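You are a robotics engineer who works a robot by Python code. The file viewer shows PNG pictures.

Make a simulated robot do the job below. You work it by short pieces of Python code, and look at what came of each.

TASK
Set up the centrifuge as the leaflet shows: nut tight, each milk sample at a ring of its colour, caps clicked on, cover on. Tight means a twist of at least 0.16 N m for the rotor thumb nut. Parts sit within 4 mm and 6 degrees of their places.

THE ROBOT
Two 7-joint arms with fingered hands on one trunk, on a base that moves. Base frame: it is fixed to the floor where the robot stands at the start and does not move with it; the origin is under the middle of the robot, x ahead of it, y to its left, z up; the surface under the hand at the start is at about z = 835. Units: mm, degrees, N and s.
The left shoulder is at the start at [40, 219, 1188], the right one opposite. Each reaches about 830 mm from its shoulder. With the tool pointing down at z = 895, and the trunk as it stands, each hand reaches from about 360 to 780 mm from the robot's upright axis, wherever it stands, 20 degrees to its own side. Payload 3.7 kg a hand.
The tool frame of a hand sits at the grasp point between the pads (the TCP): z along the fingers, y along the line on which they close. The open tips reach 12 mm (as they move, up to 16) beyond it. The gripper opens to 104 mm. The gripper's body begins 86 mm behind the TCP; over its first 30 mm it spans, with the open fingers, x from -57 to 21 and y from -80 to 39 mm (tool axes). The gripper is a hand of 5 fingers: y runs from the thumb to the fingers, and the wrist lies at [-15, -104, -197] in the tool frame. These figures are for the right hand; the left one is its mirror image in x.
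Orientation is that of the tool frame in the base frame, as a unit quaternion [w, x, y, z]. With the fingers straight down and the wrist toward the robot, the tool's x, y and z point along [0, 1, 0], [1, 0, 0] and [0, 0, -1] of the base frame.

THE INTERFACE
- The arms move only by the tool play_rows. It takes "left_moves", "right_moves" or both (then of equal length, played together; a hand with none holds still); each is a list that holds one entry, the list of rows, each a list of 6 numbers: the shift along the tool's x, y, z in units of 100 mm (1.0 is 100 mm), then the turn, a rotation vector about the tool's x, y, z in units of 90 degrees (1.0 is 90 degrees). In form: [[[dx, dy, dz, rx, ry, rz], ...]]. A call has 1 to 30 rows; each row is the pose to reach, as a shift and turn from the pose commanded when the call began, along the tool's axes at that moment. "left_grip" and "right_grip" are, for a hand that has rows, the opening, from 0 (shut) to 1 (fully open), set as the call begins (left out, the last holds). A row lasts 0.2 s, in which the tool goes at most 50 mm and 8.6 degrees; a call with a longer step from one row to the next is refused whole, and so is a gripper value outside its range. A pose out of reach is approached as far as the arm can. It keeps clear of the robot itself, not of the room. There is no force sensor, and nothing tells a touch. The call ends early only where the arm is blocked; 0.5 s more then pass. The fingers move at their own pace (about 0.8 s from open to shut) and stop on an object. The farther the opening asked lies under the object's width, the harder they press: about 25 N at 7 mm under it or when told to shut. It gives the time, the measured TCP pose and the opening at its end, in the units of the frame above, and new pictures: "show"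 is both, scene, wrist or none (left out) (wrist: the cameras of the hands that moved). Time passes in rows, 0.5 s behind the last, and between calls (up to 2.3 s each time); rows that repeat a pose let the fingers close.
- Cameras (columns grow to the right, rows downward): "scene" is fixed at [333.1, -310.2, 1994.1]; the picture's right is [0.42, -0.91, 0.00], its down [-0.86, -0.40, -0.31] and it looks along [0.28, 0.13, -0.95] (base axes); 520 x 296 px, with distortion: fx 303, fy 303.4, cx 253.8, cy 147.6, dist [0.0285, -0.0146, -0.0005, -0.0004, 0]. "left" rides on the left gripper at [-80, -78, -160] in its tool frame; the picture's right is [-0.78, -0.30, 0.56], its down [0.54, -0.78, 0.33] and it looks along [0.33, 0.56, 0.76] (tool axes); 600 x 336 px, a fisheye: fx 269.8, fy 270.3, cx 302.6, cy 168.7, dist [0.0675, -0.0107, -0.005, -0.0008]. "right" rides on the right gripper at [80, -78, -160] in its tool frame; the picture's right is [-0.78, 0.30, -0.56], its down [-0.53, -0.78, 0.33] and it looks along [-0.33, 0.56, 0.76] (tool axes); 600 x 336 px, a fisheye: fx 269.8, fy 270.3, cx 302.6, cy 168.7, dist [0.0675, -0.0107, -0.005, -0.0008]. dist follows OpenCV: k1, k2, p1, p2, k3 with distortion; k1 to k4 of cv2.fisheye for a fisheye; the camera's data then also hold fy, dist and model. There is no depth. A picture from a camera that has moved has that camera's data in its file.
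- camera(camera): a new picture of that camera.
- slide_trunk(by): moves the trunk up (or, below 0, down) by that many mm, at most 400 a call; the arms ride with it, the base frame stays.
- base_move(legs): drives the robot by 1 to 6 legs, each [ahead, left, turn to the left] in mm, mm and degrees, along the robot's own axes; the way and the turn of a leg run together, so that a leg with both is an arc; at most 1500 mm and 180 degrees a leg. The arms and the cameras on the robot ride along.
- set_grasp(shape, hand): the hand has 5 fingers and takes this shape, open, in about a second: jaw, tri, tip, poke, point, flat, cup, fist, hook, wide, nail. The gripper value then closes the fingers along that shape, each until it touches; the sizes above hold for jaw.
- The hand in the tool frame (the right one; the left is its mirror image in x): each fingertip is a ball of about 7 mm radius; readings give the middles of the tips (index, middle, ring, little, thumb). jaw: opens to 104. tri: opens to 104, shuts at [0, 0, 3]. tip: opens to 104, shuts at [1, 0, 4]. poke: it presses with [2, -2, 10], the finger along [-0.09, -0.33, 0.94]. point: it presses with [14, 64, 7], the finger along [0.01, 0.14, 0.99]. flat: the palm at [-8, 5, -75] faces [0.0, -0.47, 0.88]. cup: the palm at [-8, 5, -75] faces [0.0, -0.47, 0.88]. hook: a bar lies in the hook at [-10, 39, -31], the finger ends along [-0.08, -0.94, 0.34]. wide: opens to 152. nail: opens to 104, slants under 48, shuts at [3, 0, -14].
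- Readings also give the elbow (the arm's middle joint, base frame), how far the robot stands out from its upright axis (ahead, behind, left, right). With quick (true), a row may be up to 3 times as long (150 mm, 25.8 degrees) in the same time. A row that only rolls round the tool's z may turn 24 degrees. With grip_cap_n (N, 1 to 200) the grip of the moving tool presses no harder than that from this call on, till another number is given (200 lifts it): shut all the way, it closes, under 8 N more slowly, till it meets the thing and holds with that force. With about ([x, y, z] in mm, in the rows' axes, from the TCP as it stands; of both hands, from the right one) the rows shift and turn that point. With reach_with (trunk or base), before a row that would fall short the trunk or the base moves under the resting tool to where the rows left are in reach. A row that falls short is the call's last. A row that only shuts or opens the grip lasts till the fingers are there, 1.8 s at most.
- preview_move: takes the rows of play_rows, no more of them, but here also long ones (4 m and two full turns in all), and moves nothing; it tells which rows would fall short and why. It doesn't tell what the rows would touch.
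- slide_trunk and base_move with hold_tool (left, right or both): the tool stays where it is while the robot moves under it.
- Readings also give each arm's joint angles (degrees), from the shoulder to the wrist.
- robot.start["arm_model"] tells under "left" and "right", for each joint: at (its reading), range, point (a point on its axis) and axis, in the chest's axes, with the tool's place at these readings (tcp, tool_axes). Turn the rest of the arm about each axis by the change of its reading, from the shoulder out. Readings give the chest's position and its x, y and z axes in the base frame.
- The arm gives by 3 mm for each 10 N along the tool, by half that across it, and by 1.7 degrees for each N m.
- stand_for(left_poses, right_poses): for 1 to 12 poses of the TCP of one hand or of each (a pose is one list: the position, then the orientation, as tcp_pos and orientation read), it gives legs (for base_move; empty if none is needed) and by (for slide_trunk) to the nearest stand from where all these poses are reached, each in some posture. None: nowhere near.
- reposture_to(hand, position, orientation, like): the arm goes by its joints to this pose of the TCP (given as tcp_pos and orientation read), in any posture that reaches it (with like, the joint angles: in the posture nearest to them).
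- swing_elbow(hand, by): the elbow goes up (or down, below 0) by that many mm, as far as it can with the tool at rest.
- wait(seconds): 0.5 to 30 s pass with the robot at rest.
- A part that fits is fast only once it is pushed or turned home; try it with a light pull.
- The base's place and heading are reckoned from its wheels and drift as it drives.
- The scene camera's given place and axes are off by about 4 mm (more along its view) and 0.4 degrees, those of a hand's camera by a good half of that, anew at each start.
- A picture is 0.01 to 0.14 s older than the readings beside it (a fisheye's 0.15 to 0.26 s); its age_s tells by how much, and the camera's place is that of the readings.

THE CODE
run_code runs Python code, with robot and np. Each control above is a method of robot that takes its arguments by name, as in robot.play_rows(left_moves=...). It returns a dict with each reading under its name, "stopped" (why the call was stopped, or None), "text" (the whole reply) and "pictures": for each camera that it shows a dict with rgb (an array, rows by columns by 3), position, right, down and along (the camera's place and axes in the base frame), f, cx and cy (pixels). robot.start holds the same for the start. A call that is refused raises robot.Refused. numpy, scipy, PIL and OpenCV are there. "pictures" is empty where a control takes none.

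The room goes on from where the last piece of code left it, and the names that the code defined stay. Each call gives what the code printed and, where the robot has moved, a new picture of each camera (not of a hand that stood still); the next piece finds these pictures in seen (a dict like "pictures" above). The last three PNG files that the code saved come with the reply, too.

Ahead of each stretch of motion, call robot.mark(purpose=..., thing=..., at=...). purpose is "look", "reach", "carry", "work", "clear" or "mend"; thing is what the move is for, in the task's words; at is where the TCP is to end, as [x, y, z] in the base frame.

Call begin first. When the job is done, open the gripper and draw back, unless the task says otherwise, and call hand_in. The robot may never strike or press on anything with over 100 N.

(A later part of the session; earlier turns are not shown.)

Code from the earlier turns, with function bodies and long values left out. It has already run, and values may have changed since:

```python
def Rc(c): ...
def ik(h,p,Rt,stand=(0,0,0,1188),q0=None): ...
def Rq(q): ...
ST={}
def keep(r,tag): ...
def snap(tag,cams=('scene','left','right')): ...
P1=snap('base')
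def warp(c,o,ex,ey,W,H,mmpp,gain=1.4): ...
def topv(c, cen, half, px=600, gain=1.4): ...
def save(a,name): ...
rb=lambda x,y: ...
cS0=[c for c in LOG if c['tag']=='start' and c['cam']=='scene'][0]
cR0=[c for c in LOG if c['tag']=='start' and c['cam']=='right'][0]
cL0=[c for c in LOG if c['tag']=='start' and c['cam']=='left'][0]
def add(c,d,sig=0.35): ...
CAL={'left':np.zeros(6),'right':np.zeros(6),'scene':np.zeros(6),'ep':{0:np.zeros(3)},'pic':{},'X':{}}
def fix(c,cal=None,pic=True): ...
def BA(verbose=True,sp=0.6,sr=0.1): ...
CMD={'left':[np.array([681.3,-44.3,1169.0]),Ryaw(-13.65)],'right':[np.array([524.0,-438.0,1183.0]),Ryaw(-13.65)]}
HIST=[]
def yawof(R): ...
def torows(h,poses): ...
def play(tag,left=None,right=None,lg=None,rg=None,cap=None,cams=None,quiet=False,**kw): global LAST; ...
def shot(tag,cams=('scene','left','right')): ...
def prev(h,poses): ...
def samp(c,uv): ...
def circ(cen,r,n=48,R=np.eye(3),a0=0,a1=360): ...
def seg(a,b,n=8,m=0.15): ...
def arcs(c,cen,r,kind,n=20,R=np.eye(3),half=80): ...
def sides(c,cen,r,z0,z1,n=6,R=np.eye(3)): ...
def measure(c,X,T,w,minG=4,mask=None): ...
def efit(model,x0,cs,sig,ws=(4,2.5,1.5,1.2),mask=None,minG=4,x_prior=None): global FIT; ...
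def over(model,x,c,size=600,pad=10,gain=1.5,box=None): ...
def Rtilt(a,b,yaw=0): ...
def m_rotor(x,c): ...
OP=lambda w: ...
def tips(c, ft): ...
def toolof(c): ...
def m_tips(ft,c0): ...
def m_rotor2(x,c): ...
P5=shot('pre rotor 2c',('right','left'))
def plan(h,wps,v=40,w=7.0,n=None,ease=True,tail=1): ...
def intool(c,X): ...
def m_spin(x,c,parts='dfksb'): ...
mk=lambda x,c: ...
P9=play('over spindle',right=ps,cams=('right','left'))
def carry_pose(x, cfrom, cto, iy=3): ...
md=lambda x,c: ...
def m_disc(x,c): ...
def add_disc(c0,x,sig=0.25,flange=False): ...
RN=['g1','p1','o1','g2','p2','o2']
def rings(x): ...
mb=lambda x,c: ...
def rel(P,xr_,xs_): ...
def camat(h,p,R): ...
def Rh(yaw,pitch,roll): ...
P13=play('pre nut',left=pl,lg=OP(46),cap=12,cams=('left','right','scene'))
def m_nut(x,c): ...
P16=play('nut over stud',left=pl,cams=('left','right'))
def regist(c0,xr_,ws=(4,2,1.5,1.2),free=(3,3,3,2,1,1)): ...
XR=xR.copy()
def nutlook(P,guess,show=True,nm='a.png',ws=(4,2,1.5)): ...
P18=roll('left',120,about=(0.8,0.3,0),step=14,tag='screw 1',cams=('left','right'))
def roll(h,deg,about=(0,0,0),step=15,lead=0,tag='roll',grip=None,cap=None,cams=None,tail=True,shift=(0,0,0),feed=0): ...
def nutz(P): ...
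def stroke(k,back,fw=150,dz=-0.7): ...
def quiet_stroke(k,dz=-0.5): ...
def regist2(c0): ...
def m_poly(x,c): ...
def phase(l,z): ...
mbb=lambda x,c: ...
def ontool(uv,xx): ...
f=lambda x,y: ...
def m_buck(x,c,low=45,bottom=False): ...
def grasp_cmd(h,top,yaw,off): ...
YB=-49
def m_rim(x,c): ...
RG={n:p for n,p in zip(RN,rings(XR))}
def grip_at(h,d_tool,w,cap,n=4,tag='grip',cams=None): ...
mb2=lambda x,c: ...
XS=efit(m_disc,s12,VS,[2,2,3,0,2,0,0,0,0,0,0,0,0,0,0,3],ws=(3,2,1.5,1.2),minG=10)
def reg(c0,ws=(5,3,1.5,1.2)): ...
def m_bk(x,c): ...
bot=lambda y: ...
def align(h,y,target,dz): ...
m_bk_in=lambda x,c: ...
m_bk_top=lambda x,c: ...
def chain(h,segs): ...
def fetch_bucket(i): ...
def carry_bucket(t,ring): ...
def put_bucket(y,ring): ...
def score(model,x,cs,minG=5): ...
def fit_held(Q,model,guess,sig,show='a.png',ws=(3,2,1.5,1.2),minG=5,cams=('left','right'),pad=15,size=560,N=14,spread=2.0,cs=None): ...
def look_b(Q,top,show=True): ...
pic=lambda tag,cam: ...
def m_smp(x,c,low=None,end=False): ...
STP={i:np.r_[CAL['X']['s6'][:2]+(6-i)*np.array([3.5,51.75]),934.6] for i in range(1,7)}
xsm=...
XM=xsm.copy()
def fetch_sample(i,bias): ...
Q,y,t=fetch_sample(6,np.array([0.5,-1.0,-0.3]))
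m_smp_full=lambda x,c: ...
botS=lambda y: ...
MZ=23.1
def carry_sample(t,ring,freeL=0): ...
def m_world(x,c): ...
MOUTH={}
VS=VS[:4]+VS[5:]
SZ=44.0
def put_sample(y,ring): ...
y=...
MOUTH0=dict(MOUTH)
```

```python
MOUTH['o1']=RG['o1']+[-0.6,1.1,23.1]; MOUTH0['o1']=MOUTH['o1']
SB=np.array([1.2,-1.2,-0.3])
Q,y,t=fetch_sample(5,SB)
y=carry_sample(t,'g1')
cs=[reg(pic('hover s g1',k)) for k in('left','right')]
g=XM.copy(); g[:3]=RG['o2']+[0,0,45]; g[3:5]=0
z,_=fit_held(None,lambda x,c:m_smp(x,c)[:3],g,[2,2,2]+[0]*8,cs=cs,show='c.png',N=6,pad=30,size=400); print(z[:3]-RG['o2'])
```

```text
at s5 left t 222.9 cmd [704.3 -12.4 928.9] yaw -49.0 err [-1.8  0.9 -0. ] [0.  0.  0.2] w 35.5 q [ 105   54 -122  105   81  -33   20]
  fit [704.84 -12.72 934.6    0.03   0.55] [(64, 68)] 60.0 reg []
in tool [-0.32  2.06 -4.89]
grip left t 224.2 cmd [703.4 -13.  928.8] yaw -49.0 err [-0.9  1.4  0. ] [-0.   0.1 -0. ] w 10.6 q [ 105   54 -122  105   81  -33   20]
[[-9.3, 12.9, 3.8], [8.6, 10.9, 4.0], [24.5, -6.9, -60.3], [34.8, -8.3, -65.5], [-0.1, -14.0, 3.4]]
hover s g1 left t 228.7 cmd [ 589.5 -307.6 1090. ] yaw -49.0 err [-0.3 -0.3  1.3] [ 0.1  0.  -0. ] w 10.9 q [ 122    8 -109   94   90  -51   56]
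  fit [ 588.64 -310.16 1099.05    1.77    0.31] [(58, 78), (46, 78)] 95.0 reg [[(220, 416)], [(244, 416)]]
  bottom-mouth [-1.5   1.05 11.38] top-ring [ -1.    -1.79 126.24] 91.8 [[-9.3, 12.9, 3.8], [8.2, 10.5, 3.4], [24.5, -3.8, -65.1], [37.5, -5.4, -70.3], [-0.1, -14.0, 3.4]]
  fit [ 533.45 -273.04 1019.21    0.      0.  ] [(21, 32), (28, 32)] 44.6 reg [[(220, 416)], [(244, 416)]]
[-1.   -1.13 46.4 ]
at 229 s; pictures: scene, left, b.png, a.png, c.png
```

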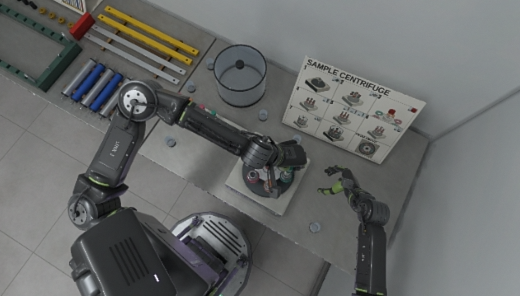

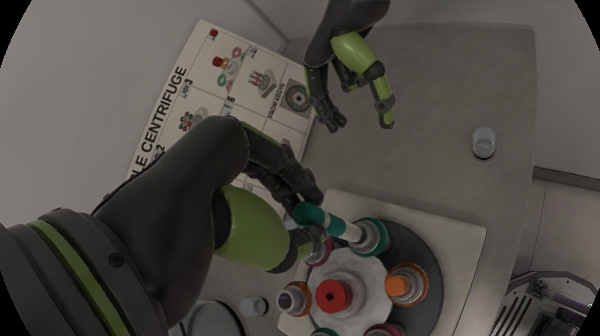

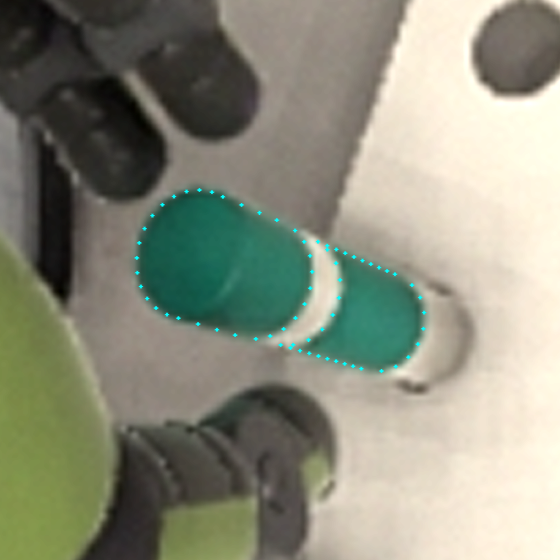

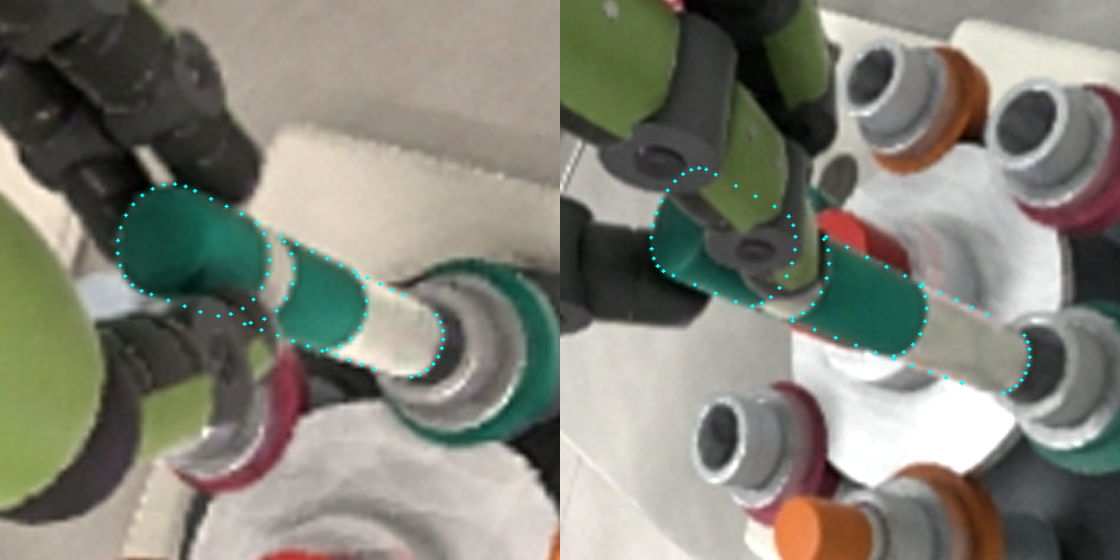

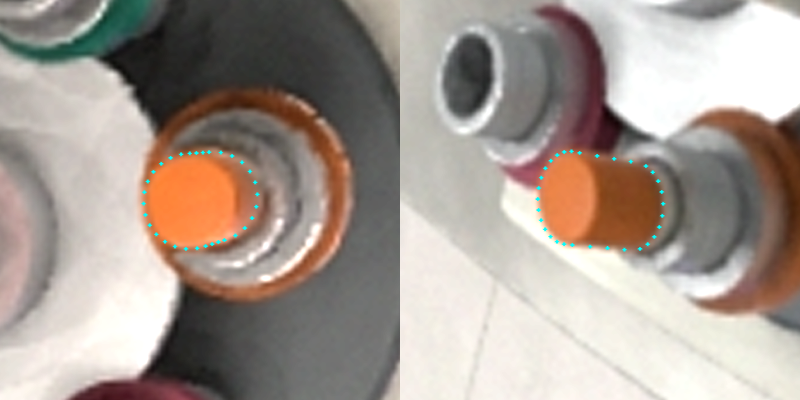

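```python
SZ=45.3
ok=put_sample(y,'g1')
if ok:
    SB=np.array([0.8,-1.3,-0.3])
    Q,y,t=fetch_sample(4,SB)
    y=carry_sample(t,'g2')
```

```text
enter s g1 left t 230.2 cmd [ 590.5 -305.5 1071.5] yaw -49.0 err [-1.1  1.4  1.2] [-0.1 -0.   0. ] w 10.9 q [ 120    9 -110   97   84  -48   61]
  fit [ 588.64 -306.88 1080.17    0.17   -0.4 ] [(50, 68), (43, 68)] 83.6 reg [[(202, 416)], [(223, 416)]]
  bottom-mouth [-0.39  1.2  -7.47] top-mouth [-1.02  0.93 84.33]
seat s g1 left t 231.8 cmd [ 591.2 -306.1 1009.4] yaw -49.0 err [0.2 2.1 0.4] [-0.1 -0.   0. ] w 11.2 q [ 114    8 -115   99   74  -44   69]
  fit [ 590.25 -306.39 1019.15    0.      0.  ] [(19, 32), (13, 32)] 29.4 reg [[(143, 396)], [(151, 396)]]
  top-ring [ 0.6   1.98 46.34]
at s4 left t 236.8 cmd [707.4  39.3 928.9] yaw -49.0 err [-3.   0.4  1. ] [-0.1  0.2 -0. ] w 34.7 q [ 105   62 -121  104   88  -34    6]
  fit [705.22  40.64 934.6    0.1    0.01] [(63, 68)] 60.1 reg []
in tool [ 0.9   1.87 -6.52]
grip left t 238.1 cmd [707.3  39.6 929.9] yaw -49.0 err [-3.2  0.8  0.9] [-0.1  0.2 -0. ] w 14.3 q [ 105   63 -121  104   88  -34    6]
[[-8.6, 12.5, 3.3], [8.5, 14.5, 3.3], [25.7, -6.9, -61.9], [35.7, -7.6, -67.7], [-0.1, -11.9, 2.2]]
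hover s g2 left t 242.3 cmd [ 597.4 -175.5 1090. ] yaw -49.0 err [-0.4  1.3  0.5] [-0.1  0.2 -0. ] w 14.2 q [ 124   32 -111  114   87  -51   52]
  fit [ 598.01 -176.37 1097.73    0.85    1.66] [(61, 78), (38, 78)] 91.4 reg [[(291, 396)], [(260, 396)]]
  bottom-mouth [-2.26  1.32 10.07] top-ring [  0.4   -0.05 124.92] 91.8 [[-8.6, 12.5, 3.3], [9.4, 13.1, 3.4], [24.4, -4.9, -64.9], [36.5, -6.5, -69.7], [-0.1, -11.9, 2.2]]
at 242 s; pictures: scene, left, c.png, b.png, a.png
```

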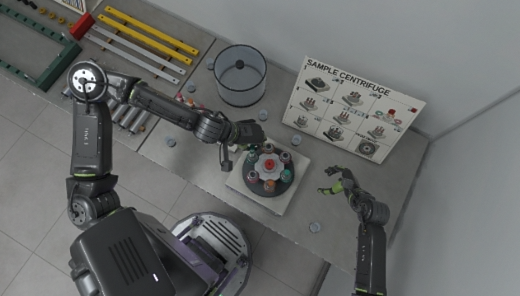

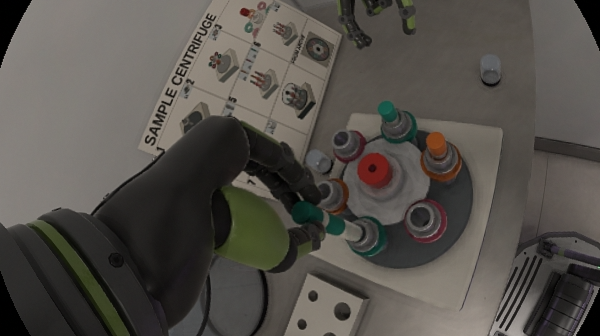

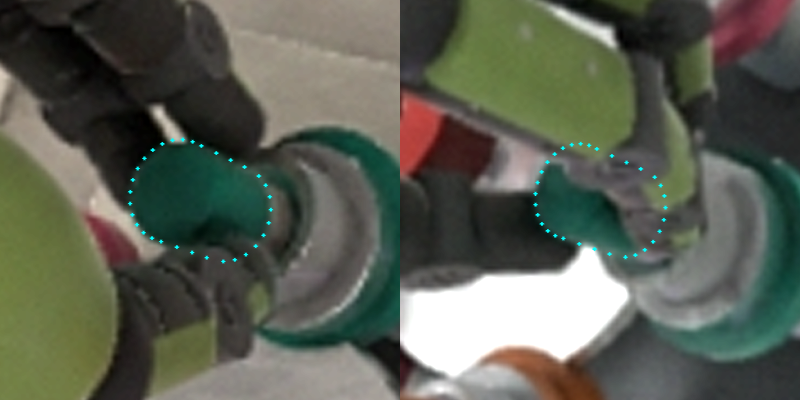

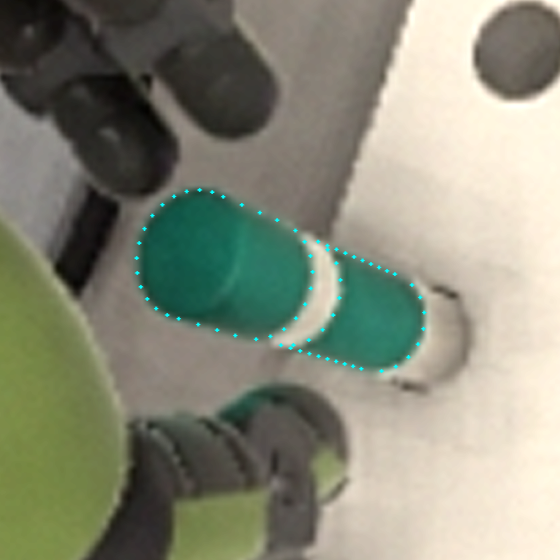

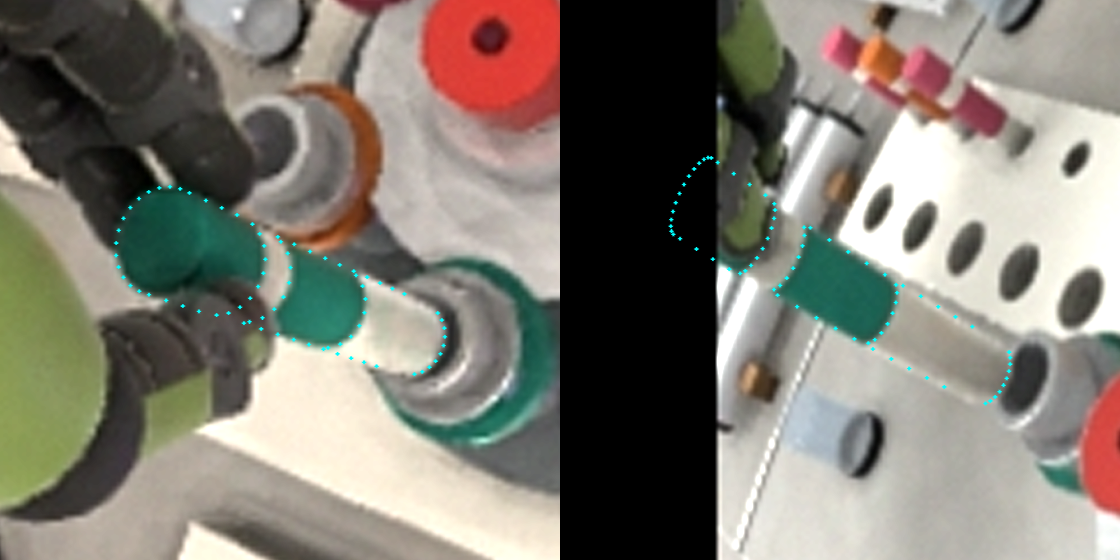

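```python
def fetch_sample(i,bias):
    g=grasp_cmd('left',STP[i],YB,(0.7,1.0,-4.5))+bias; p,R=CMD['left']
    robot.mark(purpose='reach',thing='milk sample',at=g.round(1).tolist())
    up=p.copy(); up[2]=1045; mid=np.array([0.45*p[0]+0.55*g[0],min(max(p[1]+60,-120),g[1]-45),1042])
    pl=[(p,R)]+plan('left',[(up,YB),(mid,YB),(g+[0,-1,40],YB),(g,YB)],v=42)
    Q=play('at s%d'%i,left=pl,lg=OP(32),cams=('left',))
    c=fix(Q['left'],pic=False); x=XM.copy(); x[:3]=STP[i]; x[3:5]=0
    y,_=fit_held(None,m_smp,x,[3,3,0,1,1]+[0]*6,cs=[c],show=None,pad=25,minG=5,N=10); t=intool(Q['left'],y[:3]); print('in tool',t)
    assert FIT['n'][0][0]>0
    return Q,y,t
ok=put_sample(y,'g2')
if ok:
    Q,y,t=fetch_sample(3,SB)
    y=carry_sample(t,'p1')
```

```text
enter s g2 left t 243.5 cmd [ 597.4 -175.4 1073.2] yaw -49.0 err [-1.3  0.5  1.9] [0.4 0.3 0.1] w 14.2 q [ 122   32 -112  117   80  -50   57]
  fit [ 597.4  -175.82 1080.48    0.27   -0.11] [(51, 68), (43, 68)] 86.9 reg [[(272, 396)], [(259, 396)]]
  bottom-mouth [-0.19  0.73 -7.6 ] top-mouth [-0.37  0.29 84.2 ]
seat s g2 left t 245.0 cmd [ 597.6 -175.6 1010.9] yaw -49.0 err [-2.1  0.8  2. ] [0.3 0.2 0.1] w 13.9 q [ 115   31 -116  119   67  -47   65]
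  fit [ 597.54 -175.93 1019.49    0.      0.  ] [(20, 32), (16, 32)] 30.7 reg [[(235, 376)], [(248, 376)]]
  top-ring [-0.06  0.39 46.68]
at s3 left t 249.7 cmd [710.9  91.  928.9] yaw -49.0 err [-2.7  1.1  0.6] [0.  0.3 0.1] w 32.5 q [ 105   69 -122  102   97  -35   -7]
  fit [709.9   91.02 934.6    0.11   0.25] [(63, 68)] 58.9 reg []
in tool [-0.28  1.74 -5.83]
grip left t 251.0 cmd [709.8  90.7 929.7] yaw -49.0 err [-2.6 -0.9  1.4] [0.  0.3 0.1] w 13.6 q [ 105   69 -122  102   96  -35   -7]
[[-8.3, 12.0, 2.4], [7.8, 13.8, 3.2], [24.7, -7.3, -60.4], [35.8, -8.3, -66.6], [-1.5, -13.1, 2.2]]
hover s p1 left t 255.8 cmd [ 648.6 -278.  1090. ] yaw -49.0 err [-1.1  0.6  0.9] [0.  0.3 0.1] w 10.6 q [ 120   13 -112   89   95  -48   44]
  fit [ 649.83 -278.69 1097.58    0.92    1.15] [(60, 78), (64, 78)] 111.0 reg [[(246, 376)], [(234, 376)]]
  bottom-mouth [-0.83  1.58  9.9 ] top-ring [  1.01   0.11 124.77] 91.8 [[-8.3, 12.0, 2.4], [8.7, 13.9, 4.7], [24.6, -4.7, -65.5], [37.0, -6.1, -70.4], [0.3, -12.4, 2.8]]
at 256 s; pictures: scene, left, c.png, a.png
```

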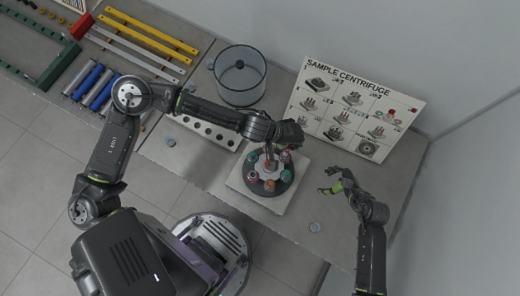

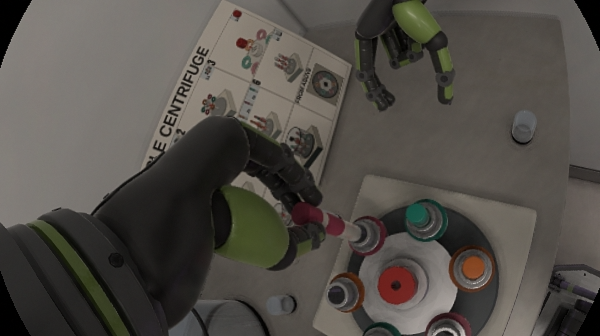

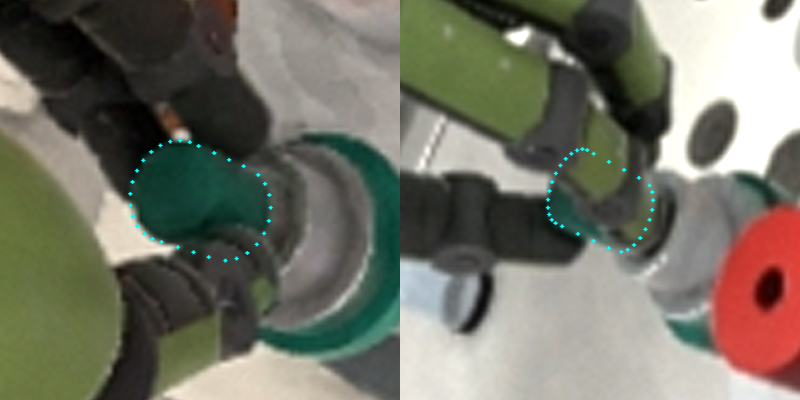

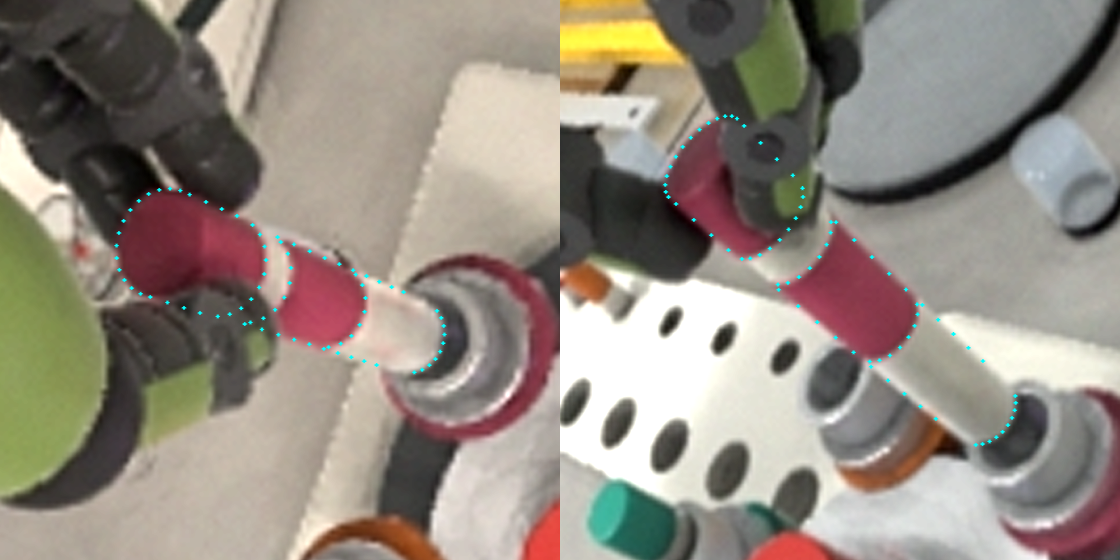

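```python
ok=put_sample(y,'p1')
if ok:
    SB=np.array([0.0,-1.5,0.3])
    Q,y,t=fetch_sample(2,SB)
    y=carry_sample(t,'o1')
```

```text
enter s p1 left t 257.6 cmd [ 647.1 -277.6 1073.1] yaw -49.0 err [-1.4  1.6  1. ] [ 0.2  0.4 -0. ] w 10.6 q [ 120   13 -115   92   91  -44   48]
  fit [ 647.69 -277.74 1080.1     0.25    0.43] [(54, 68), (45, 68)] 91.2 reg [[(222, 376)], [(228, 376)]]
  bottom-mouth [-1.19  0.83 -7.65] top-mouth [-0.5   0.43 84.15]
seat s p1 left t 259.1 cmd [ 647.5 -277.9 1011.1] yaw -49.0 err [-0.6  1.2  0.9] [ 0.2  0.4 -0. ] w 11.1 q [ 113   12 -116   93   79  -42   56]
  fit [ 648.02 -276.65 1019.44    0.      0.  ] [(18, 32), (18, 32)] 31.4 reg [[(194, 356)], [(200, 356)]]
  top-ring [-0.79  2.15 46.64]
at s2 left t 264.1 cmd [713.6 142.6 929.5] yaw -49.0 err [-3.2  0.6  1. ] [ 0.1  0.3 -0.1] w 33.0 q [ 108   74 -124   98  105  -38  -21]
  fit [713.81 142.3  934.6   -0.18   0.61] [(65, 68)] 58.3 reg []
in tool [ 2.38  2.84 -3.38]
grip left t 265.4 cmd [715.3 143.2 928.5] yaw -49.0 err [-2.5  0.2  1.3] [0.1 0.1 0.1] w 11.7 q [ 108   74 -123   98  106  -38  -22]
[[-9.5, 13.6, 3.9], [7.9, 13.3, 4.3], [24.0, -7.4, -61.7], [35.6, -8.3, -66.1], [-0.2, -12.5, 1.8]]
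hover s o1 left t 269.8 cmd [ 652.6 -212.  1090. ] yaw -49.0 err [0.4 0.2 1.8] [0.2 0.2 0.1] w 11.8 q [ 122   24 -114   99   94  -47   42]
  fit [ 652.17 -214.17 1097.76    2.35    0.65] [(57, 78), (58, 78)] 105.3 reg [[(256, 356)], [(216, 356)]]
  bottom-mouth [-1.66  2.37 10.14] top-ring [ -0.63  -1.39 124.96] 91.8 [[-8.7, 11.1, 3.6], [8.6, 11.7, 2.5], [25.1, -5.1, -64.9], [36.5, -6.0, -70.7], [-0.2, -12.5, 1.8]]
at 270 s; pictures: scene, left, c.png, a.png
```

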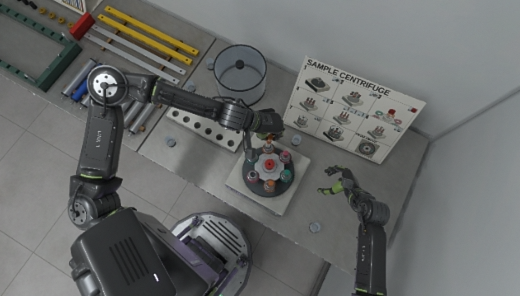

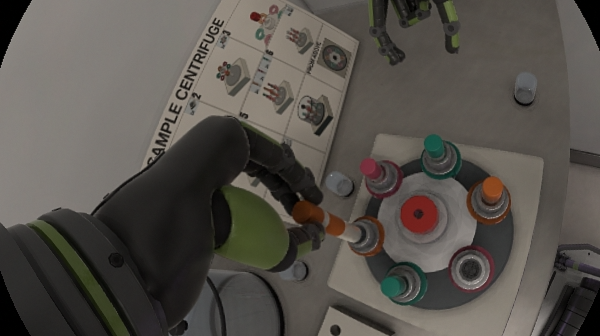

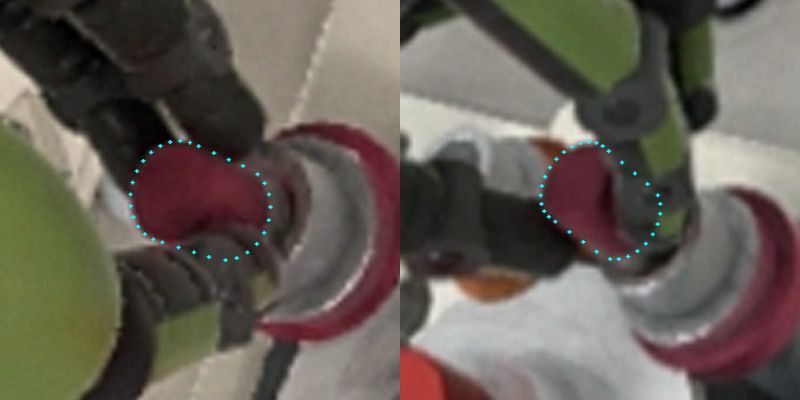

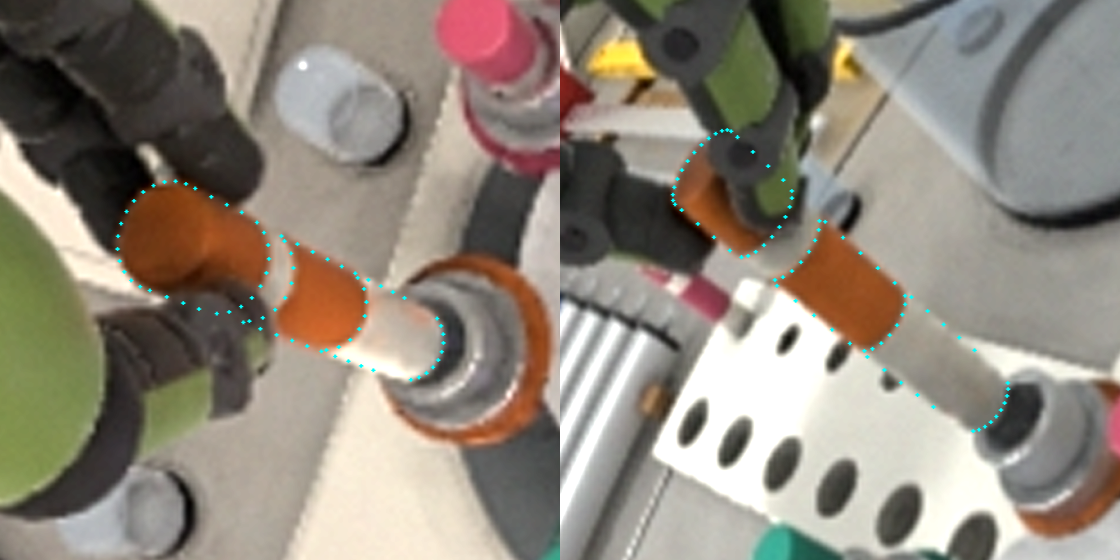

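```python
ok=put_sample(y,'o1')
if ok:
    SB=np.array([0.8,-1.3,0.0])
    Q,y,t=fetch_sample(1,SB)
    y=carry_sample(t,'p2')
```

```text
enter s o1 left t 271.3 cmd [ 652.7 -209.8 1072.8] yaw -49.0 err [-1.3  1.4  0.1] [0.  0.3 0.1] w 11.8 q [ 121   25 -116  102   88  -42   46]
  fit [ 652.31 -209.59 1080.4    -0.41    0.12] [(50, 68), (55, 68)] 97.0 reg [[(258, 356)], [(219, 356)]]
  bottom-mouth [-0.08  1.43 -7.3 ] top-mouth [ 0.11  2.09 84.49]
seat s o1 left t 272.8 cmd [ 652.7 -211.2 1010.5] yaw -49.0 err [-1.2  0.7  2. ] [0.  0.3 0.1] w 12.2 q [ 116   24 -120  103   77  -38   55]
  fit [ 652.   -210.02 1020.4     0.      0.  ] [(20, 32), (18, 32)] 36.1 reg [[(231, 336)], [(198, 336)]]
  top-ring [-0.79  2.76 47.59]
at s1 left t 277.8 cmd [717.9 194.5 929.2] yaw -49.0 err [-1.7  0.4  0.3] [-0.1  0.2  0.2] w 35.5 q [ 106   78 -121   92  114  -42  -34]
  fit [717.73 193.01 934.6    0.07   0.51] [(61, 68)] 56.5 reg []
in tool [ 0.18  2.89 -5.14]
grip left t 279.5 cmd [717.9 193.6 929.3] yaw -49.0 err [-1.9  0.5 -0. ] [-0.2  0.2  0.2] w 11.7 q [ 106   78 -121   92  114  -42  -34]
[[-9.1, 11.6, 4.5], [8.1, 12.3, 2.7], [23.5, -7.0, -64.0], [36.9, -5.5, -70.0], [-0.6, -13.4, 3.8]]
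hover s p2 left t 284.6 cmd [ 538.3 -205.1 1090. ] yaw -49.0 err [0.  1.4 0.5] [-0.1  0.2  0.2] w 12.8 q [ 126   26 -108  121   83  -54   67]
  fit [ 537.46 -204.97 1098.19    2.02    0.28] [(61, 78), (36, 78)] 87.8 reg [[(177, 336)], [(181, 336)]]
  bottom-mouth [-1.42  4.15 10.54] top-ring [ -0.97   0.91 125.38] 91.8 [[-9.2, 12.1, 3.0], [9.4, 12.2, 3.7], [25.1, -3.9, -65.8], [36.7, -5.4, -69.9], [0.0, -13.3, 2.4]]
at 285 s; pictures: scene, left, c.png, a.png
```

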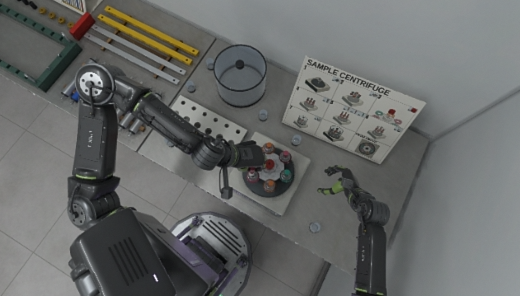

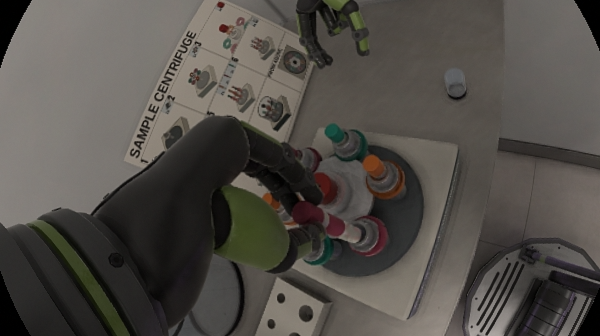

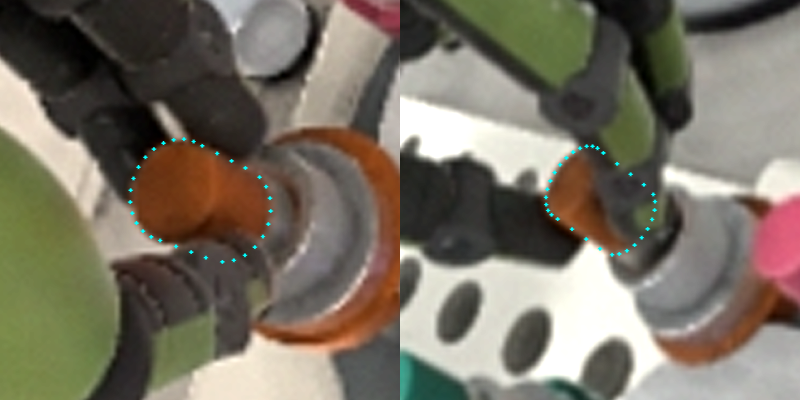

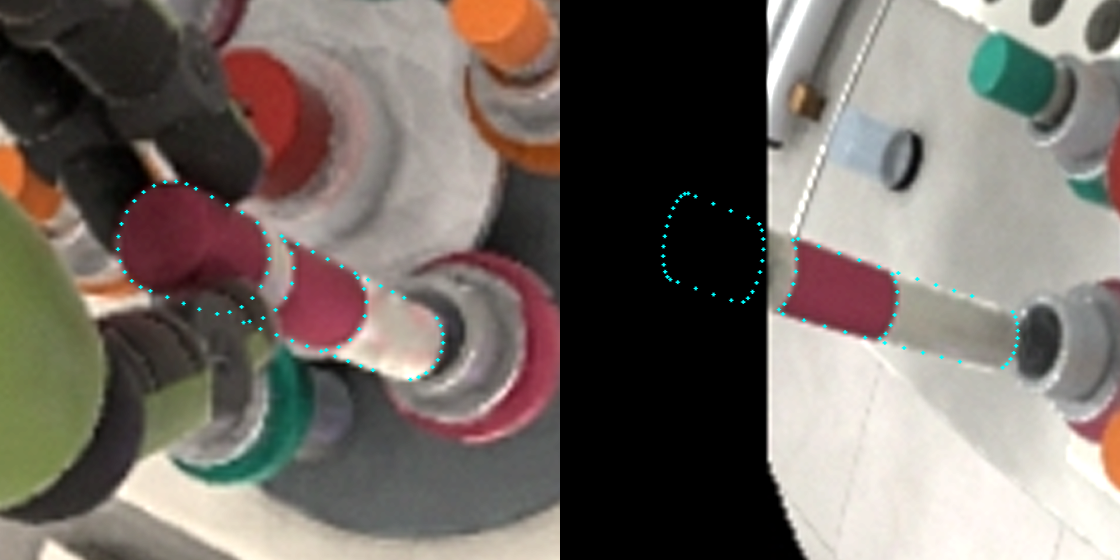

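```python
ok=put_sample(y,'p2'); print(ok)
# cap: x,y,ztop,tx,ty, r, height, band r, band h
def m_cap(x,c):
    R=Rtilt(x[3],x[4]); o=np.array(x[:3]); Z=R[:,2]
    return [arcs(c,o,x[5],'far',20,R,88),sides(c,o,x[5],-x[6]+x[8]+3,-2,7,R),arcs(c,o-Z*x[6],x[7],'near',18,R,70),arcs(c,o-Z*(x[6]-x[8]),x[7]-0.3,'near',12,R,50)]
CP={'A':(548,161),'B':(797,204),'C':(928,180),'D':(805,-126),'E':(762,-287),'F':(488,-478)}
views={'A':[cR0,cL0,pic('at b2','left'),pic('at b1','left'),pic('hover s g2','right'),pic('hover g2','right')],
'B':[cL0,cS0,pic('at s1','left'),pic('at s2','left'),pic('hover g2','right')],
'C':[cL0,cS0,pic('at s1','left'),pic('at s2','left')],
'D':[cR0,cL0,P9['right'],P13['right'],P13['left'],pic('hover s o1','left')],
'E':[cL0,P9['right'],P13['right'],P16['left'],pic('hover s o1','left'),P5['left']],
'F':[P1['right'],cS0,pic('hover p1','left'),pic('hover g1','left'),P18['left'],pic('hover s g1','left')]}
XC=np.array([0,0,880,0,0,16,43,16.8,5.]); rows=[]
for k,vs in views.items():
    x=XC.copy(); x[:2]=CP[k]; ims=[over(m_cap,x,fix(c),210,gain=1.8,pad=12) for c in vs]; ims+=[np.zeros_like(ims[0])]*(6-len(ims)); rows.append(np.hstack(ims))
save(np.vstack(rows),'a.png')
```

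```text
enter s p2 left t 286.0 cmd [ 539.7 -205.2 1072.5] yaw -49.0 err [0.2 0.2 1.1] [0.1 0.3 0.1] w 13.4 q [ 123   27 -109  123   77  -52   71]
  fit [ 541.93 -205.28 1082.07    0.81    3.63] [(46, 68), (26, 68)] 67.0 reg [[(144, 336)], [(183, 336)]]
  bottom-mouth [-2.69  0.82 -5.47] top-mouth [ 3.12 -0.49 86.14]
CHECK
False
at 286 s; pictures: scene, left, b.png, a.png
```

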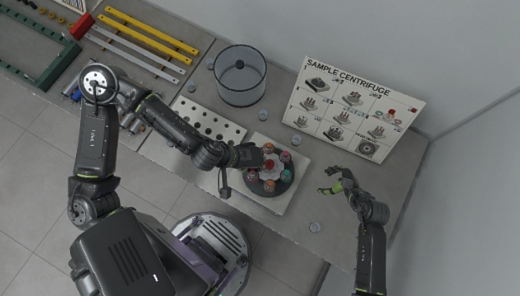

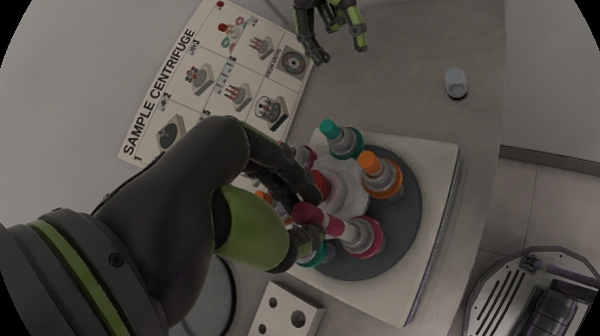

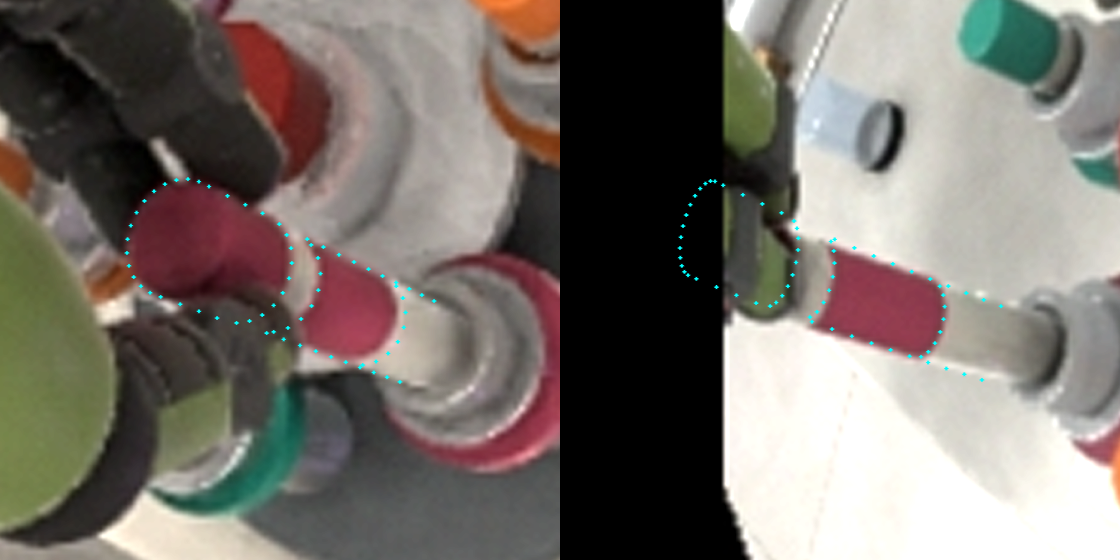

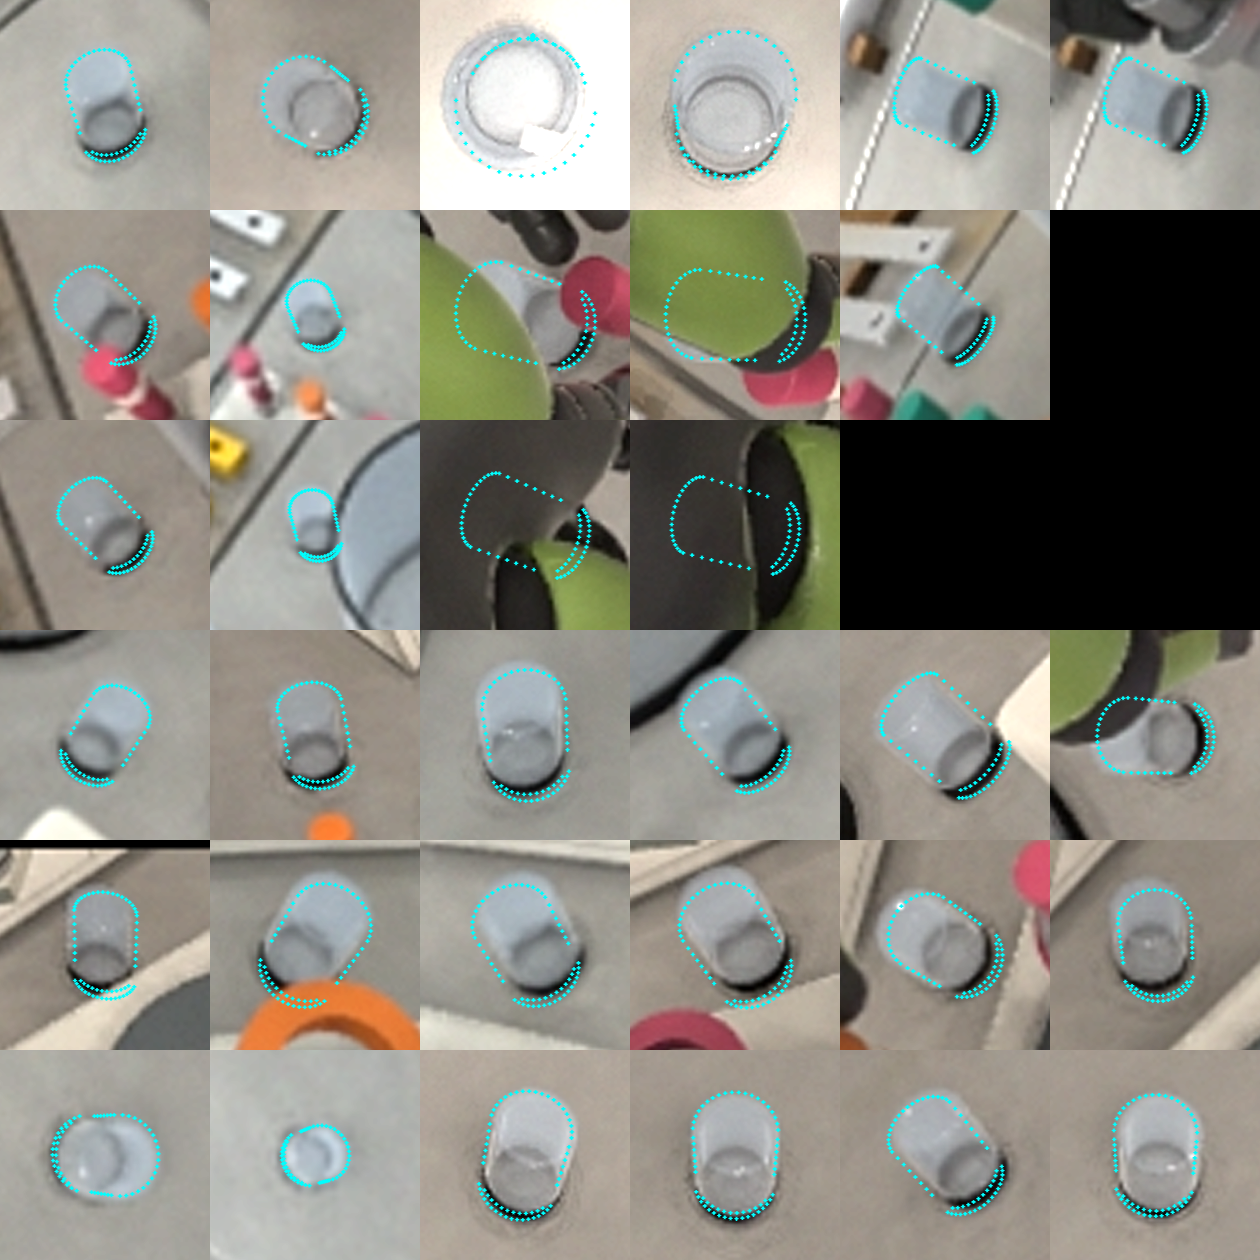

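```python
Qe={k:pic('enter s p2',k) for k in('left','right')}; M=MOUTH['p2']
g=XM.copy(); g[:3]=M+[0,0,85]; g[3:5]=0; mm=lambda x,c:m_smp(x,c,low=76)
y2,cs=fit_held(Qe,mm,g,[2,2,2,1,1]+[0]*6,show='a.png',N=20,pad=25,spread=1.2); print(botS(y2)-M,y2[:3]-M)
```

```text
fit [ 541.96 -205.29 1082.04    0.81    3.65] [(46, 68), (25, 68)] 67.1 reg [[(144, 336)], [(183, 336)]]
[-2.7   0.81 -5.5 ] [ 3.15 -0.49 86.1 ]
at 286 s; pictures: a.png
```

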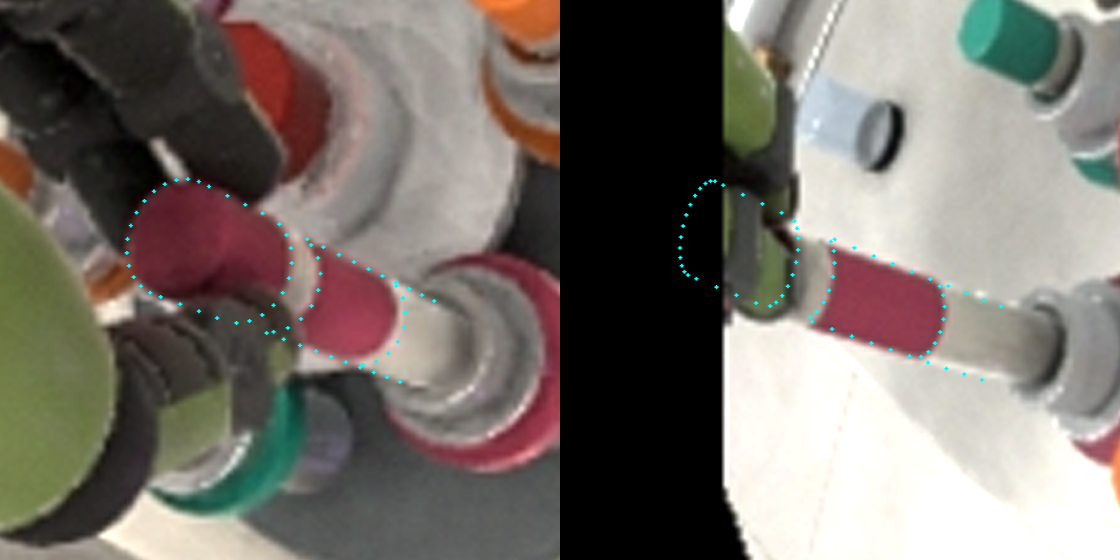

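```python
print([(c['reg'],c['position']) for c in cs]); print([(reg(pic(t_,'right'))['position']) for t_ in('hover s p2','seat s o1','hover s o1')])
def carry_obj(x,cfrom,cto):
    p0,R0=np.array(cfrom['position']),Rc(cfrom); p1,R1=np.array(cto['position']),Rc(cto); D=R1@R0.T
    y=np.array(x,float); y[:3]=p1+D@(y[:3]-p0); z=D@Rtilt(x[3],x[4])[:,2]; y[3:5]=np.degrees(np.cross([0,0,1],z)[:2]); return y
g=carry_obj(y,reg(pic('hover s p2','left')),cs[0]); print(g[:5],botS(g)-M)
y2,cs=fit_held(Qe,mm,g,[1,1,1,1,1]+[0]*6,show='a.png',N=5,pad=25,spread=.5,ws=(2,1.5,1.2)); print(botS(y2)-M,y2[:3]-M)
save(np.hstack([over(m_world,np.zeros(6),c,650,gain=1.8) for c in cs]),'b.png')
```

```text
[((array([ 0.31,  0.69, -0.43, -0.24, -0.44, -0.02]), ([(144, 336)], [0.22])), array([ 428.88, -192.31, 1235.68])), ((array([-0.13, -0.7 , -0.11, -0.34,  0.13, -0.12]), ([(183, 336)], [0.19])), array([ 584.28, -458.79, 1193.94]))]
[array([ 584.26, -458.92, 1193.91]), array([ 584.19, -458.89, 1194.09]), array([ 584.13, -458.73, 1194.1 ])]
[ 541.39 -205.64 1081.77    0.61    0.9 ] [ 1.13  0.14 -5.94]
  fit [ 541.74 -205.29 1082.03    0.68    1.76] [(51, 68), (17, 68)] 63.9 reg [[(144, 336)], [(183, 336)]]
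[ 0.1   0.59 -5.66] [ 2.92 -0.49 86.09]
at 286 s; pictures: a.png, b.png
```

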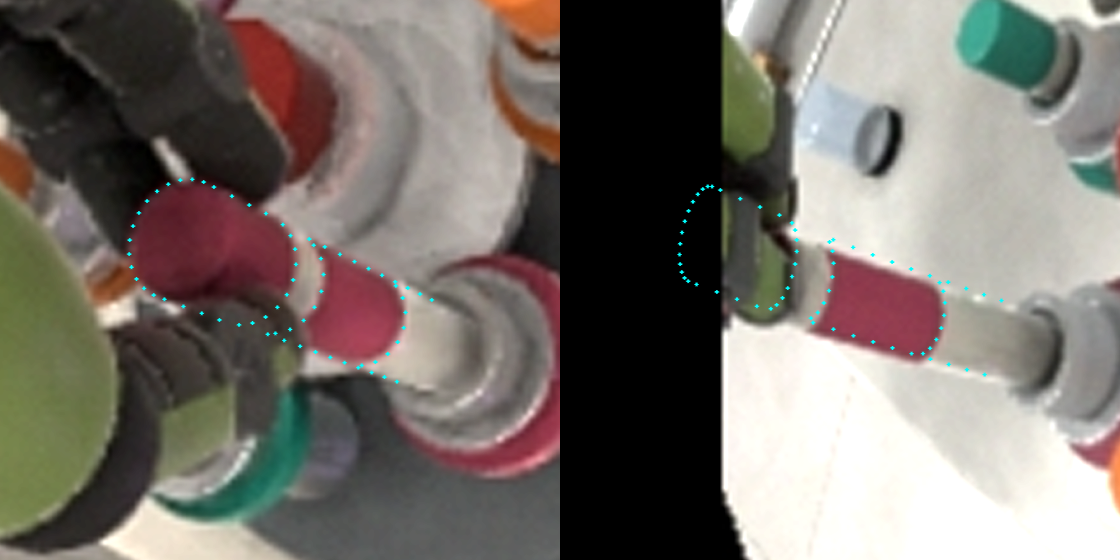

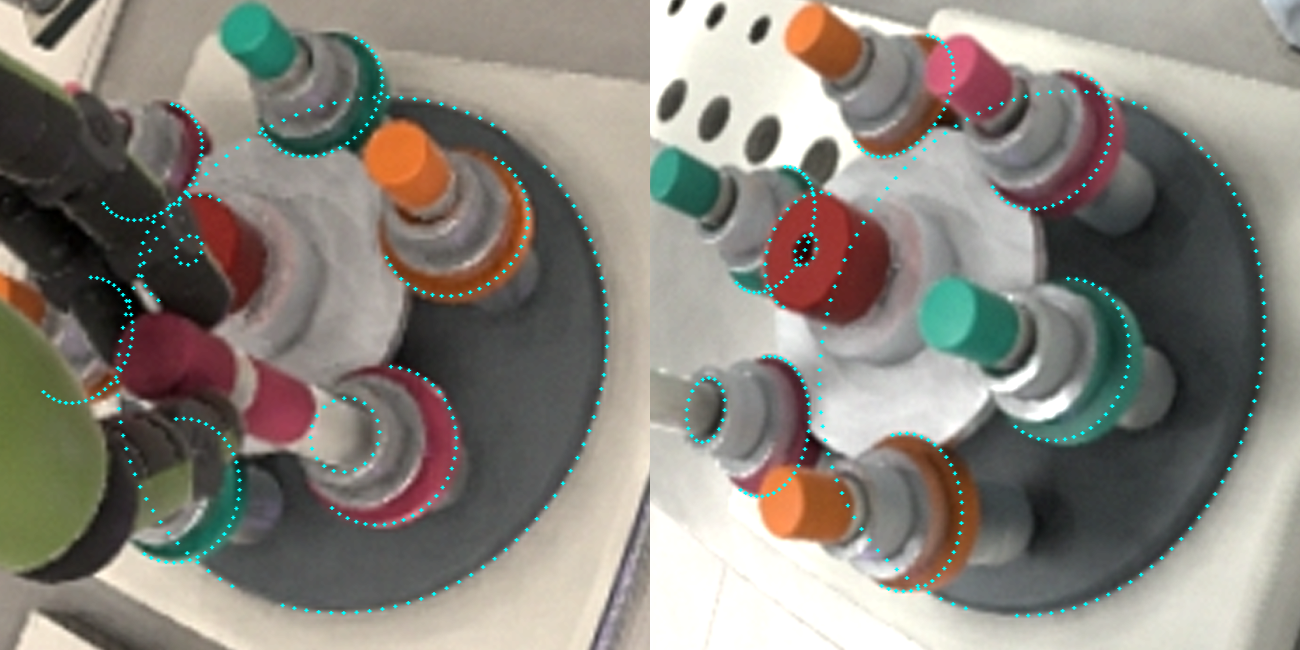

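```python
p,R=CMD['left']; MOUTH.pop('p2')
Q=play('seat s p2',left=plan('left',[(p+[-0.9,0.3,XR[2]+SZ-1081.3],None)],v=20),cams=('left','right','scene'))
XC=np.array([0,0,882,0,0,17.3,44,17.3,5.]); CPX={}
for k,vs in (('F',views['F']),('D',views['D'][:5]),('E',[views['E'][i] for i in(0,2,5)]),('A',[views['A'][i] for i in(0,1,4,5)])):
    x=XC.copy(); x[:2]=CP[k]; cs_=[fix(c) for c in vs]
    z=efit(m_cap,x,cs_,[3,3,3,0,0,1,2,1,1],ws=(3,2,1.5,1.2),minG=2); print(k,z,FIT['n']); CPX[k]=z
XC[5:]=np.mean([CPX[k][5:] for k in CPX],0); XC[2]=np.mean([CPX[k][2] for k in CPX]); print(XC)
for k,vs in (('B',[views['B'][i] for i in(0,1,4)]),('C',views['C'][:2])):
    x=XC.copy(); x[:2]=CP[k]; z=efit(m_cap,x,[fix(c) for c in vs],[3,3,0,0,0,0,0,0,0],ws=(3,2,1.5,1.2),minG=2); print(k,z,FIT['n']); CPX[k]=z
# cover
def m_cov(x,c):
    R=Rtilt(x[3],x[4]); o=np.array(x[:3]); Z=R[:,2]   # o: centre of the lower rim
    return [arcs(c,o,x[5],'near',30,R,75),circ(o+Z*x[6],x[7],60,R)]
cs_=[fix(c) for c in(cS0,cL0,P13['left'],P13['right'],P16['left'])]
XV=np.array([903,16,838,0,0,100,135,100.])
save(np.hstack([over(m_cov,XV,c,380,gain=1.7,pad=15) for c in cs_[:4]]),'a.png')
```

```text
seat s p2 left t 287.9 cmd [ 538.8 -204.9 1009.3] yaw -49.0 err [-1.6  1.9  2.8] [0.1 0.2 0. ] w 13.3 q [ 116   25 -114  125   62  -51   80]
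F [ 486.09 -476.44  883.53    0.      0.     15.83   47.66   14.69    6.26] [(41, 64), (53, 64), (50, 64), (16, 64), (34, 64), (57, 64)]
D [ 807.82 -123.68  881.41    0.      0.     16.39   45.03   16.33   -0.28] [(57, 64), (49, 64), (63, 64), (34, 64), (54, 64)]
E [ 767.13 -288.17  880.1     0.      0.     16.62   41.66   17.25   -0.39] [(45, 64), (57, 64), (60, 64)]
A [547.81 161.59 884.74   0.     0.    15.17  46.45  16.81   7.03] [(39, 64), (45, 64), (57, 64), (55, 64)]
[  0.     0.   882.44   0.     0.    16.    45.2   16.27   3.16]
B [795.62 205.83 882.44   0.     0.    16.    45.2   16.27   3.16] [(42, 64), (53, 64), (37, 64)]
C [927.33 181.35 882.44   0.     0.    16.    45.2   16.27   3.16] [(48, 64), (58, 64)]
at 288 s; pictures: scene, left, a.png
```

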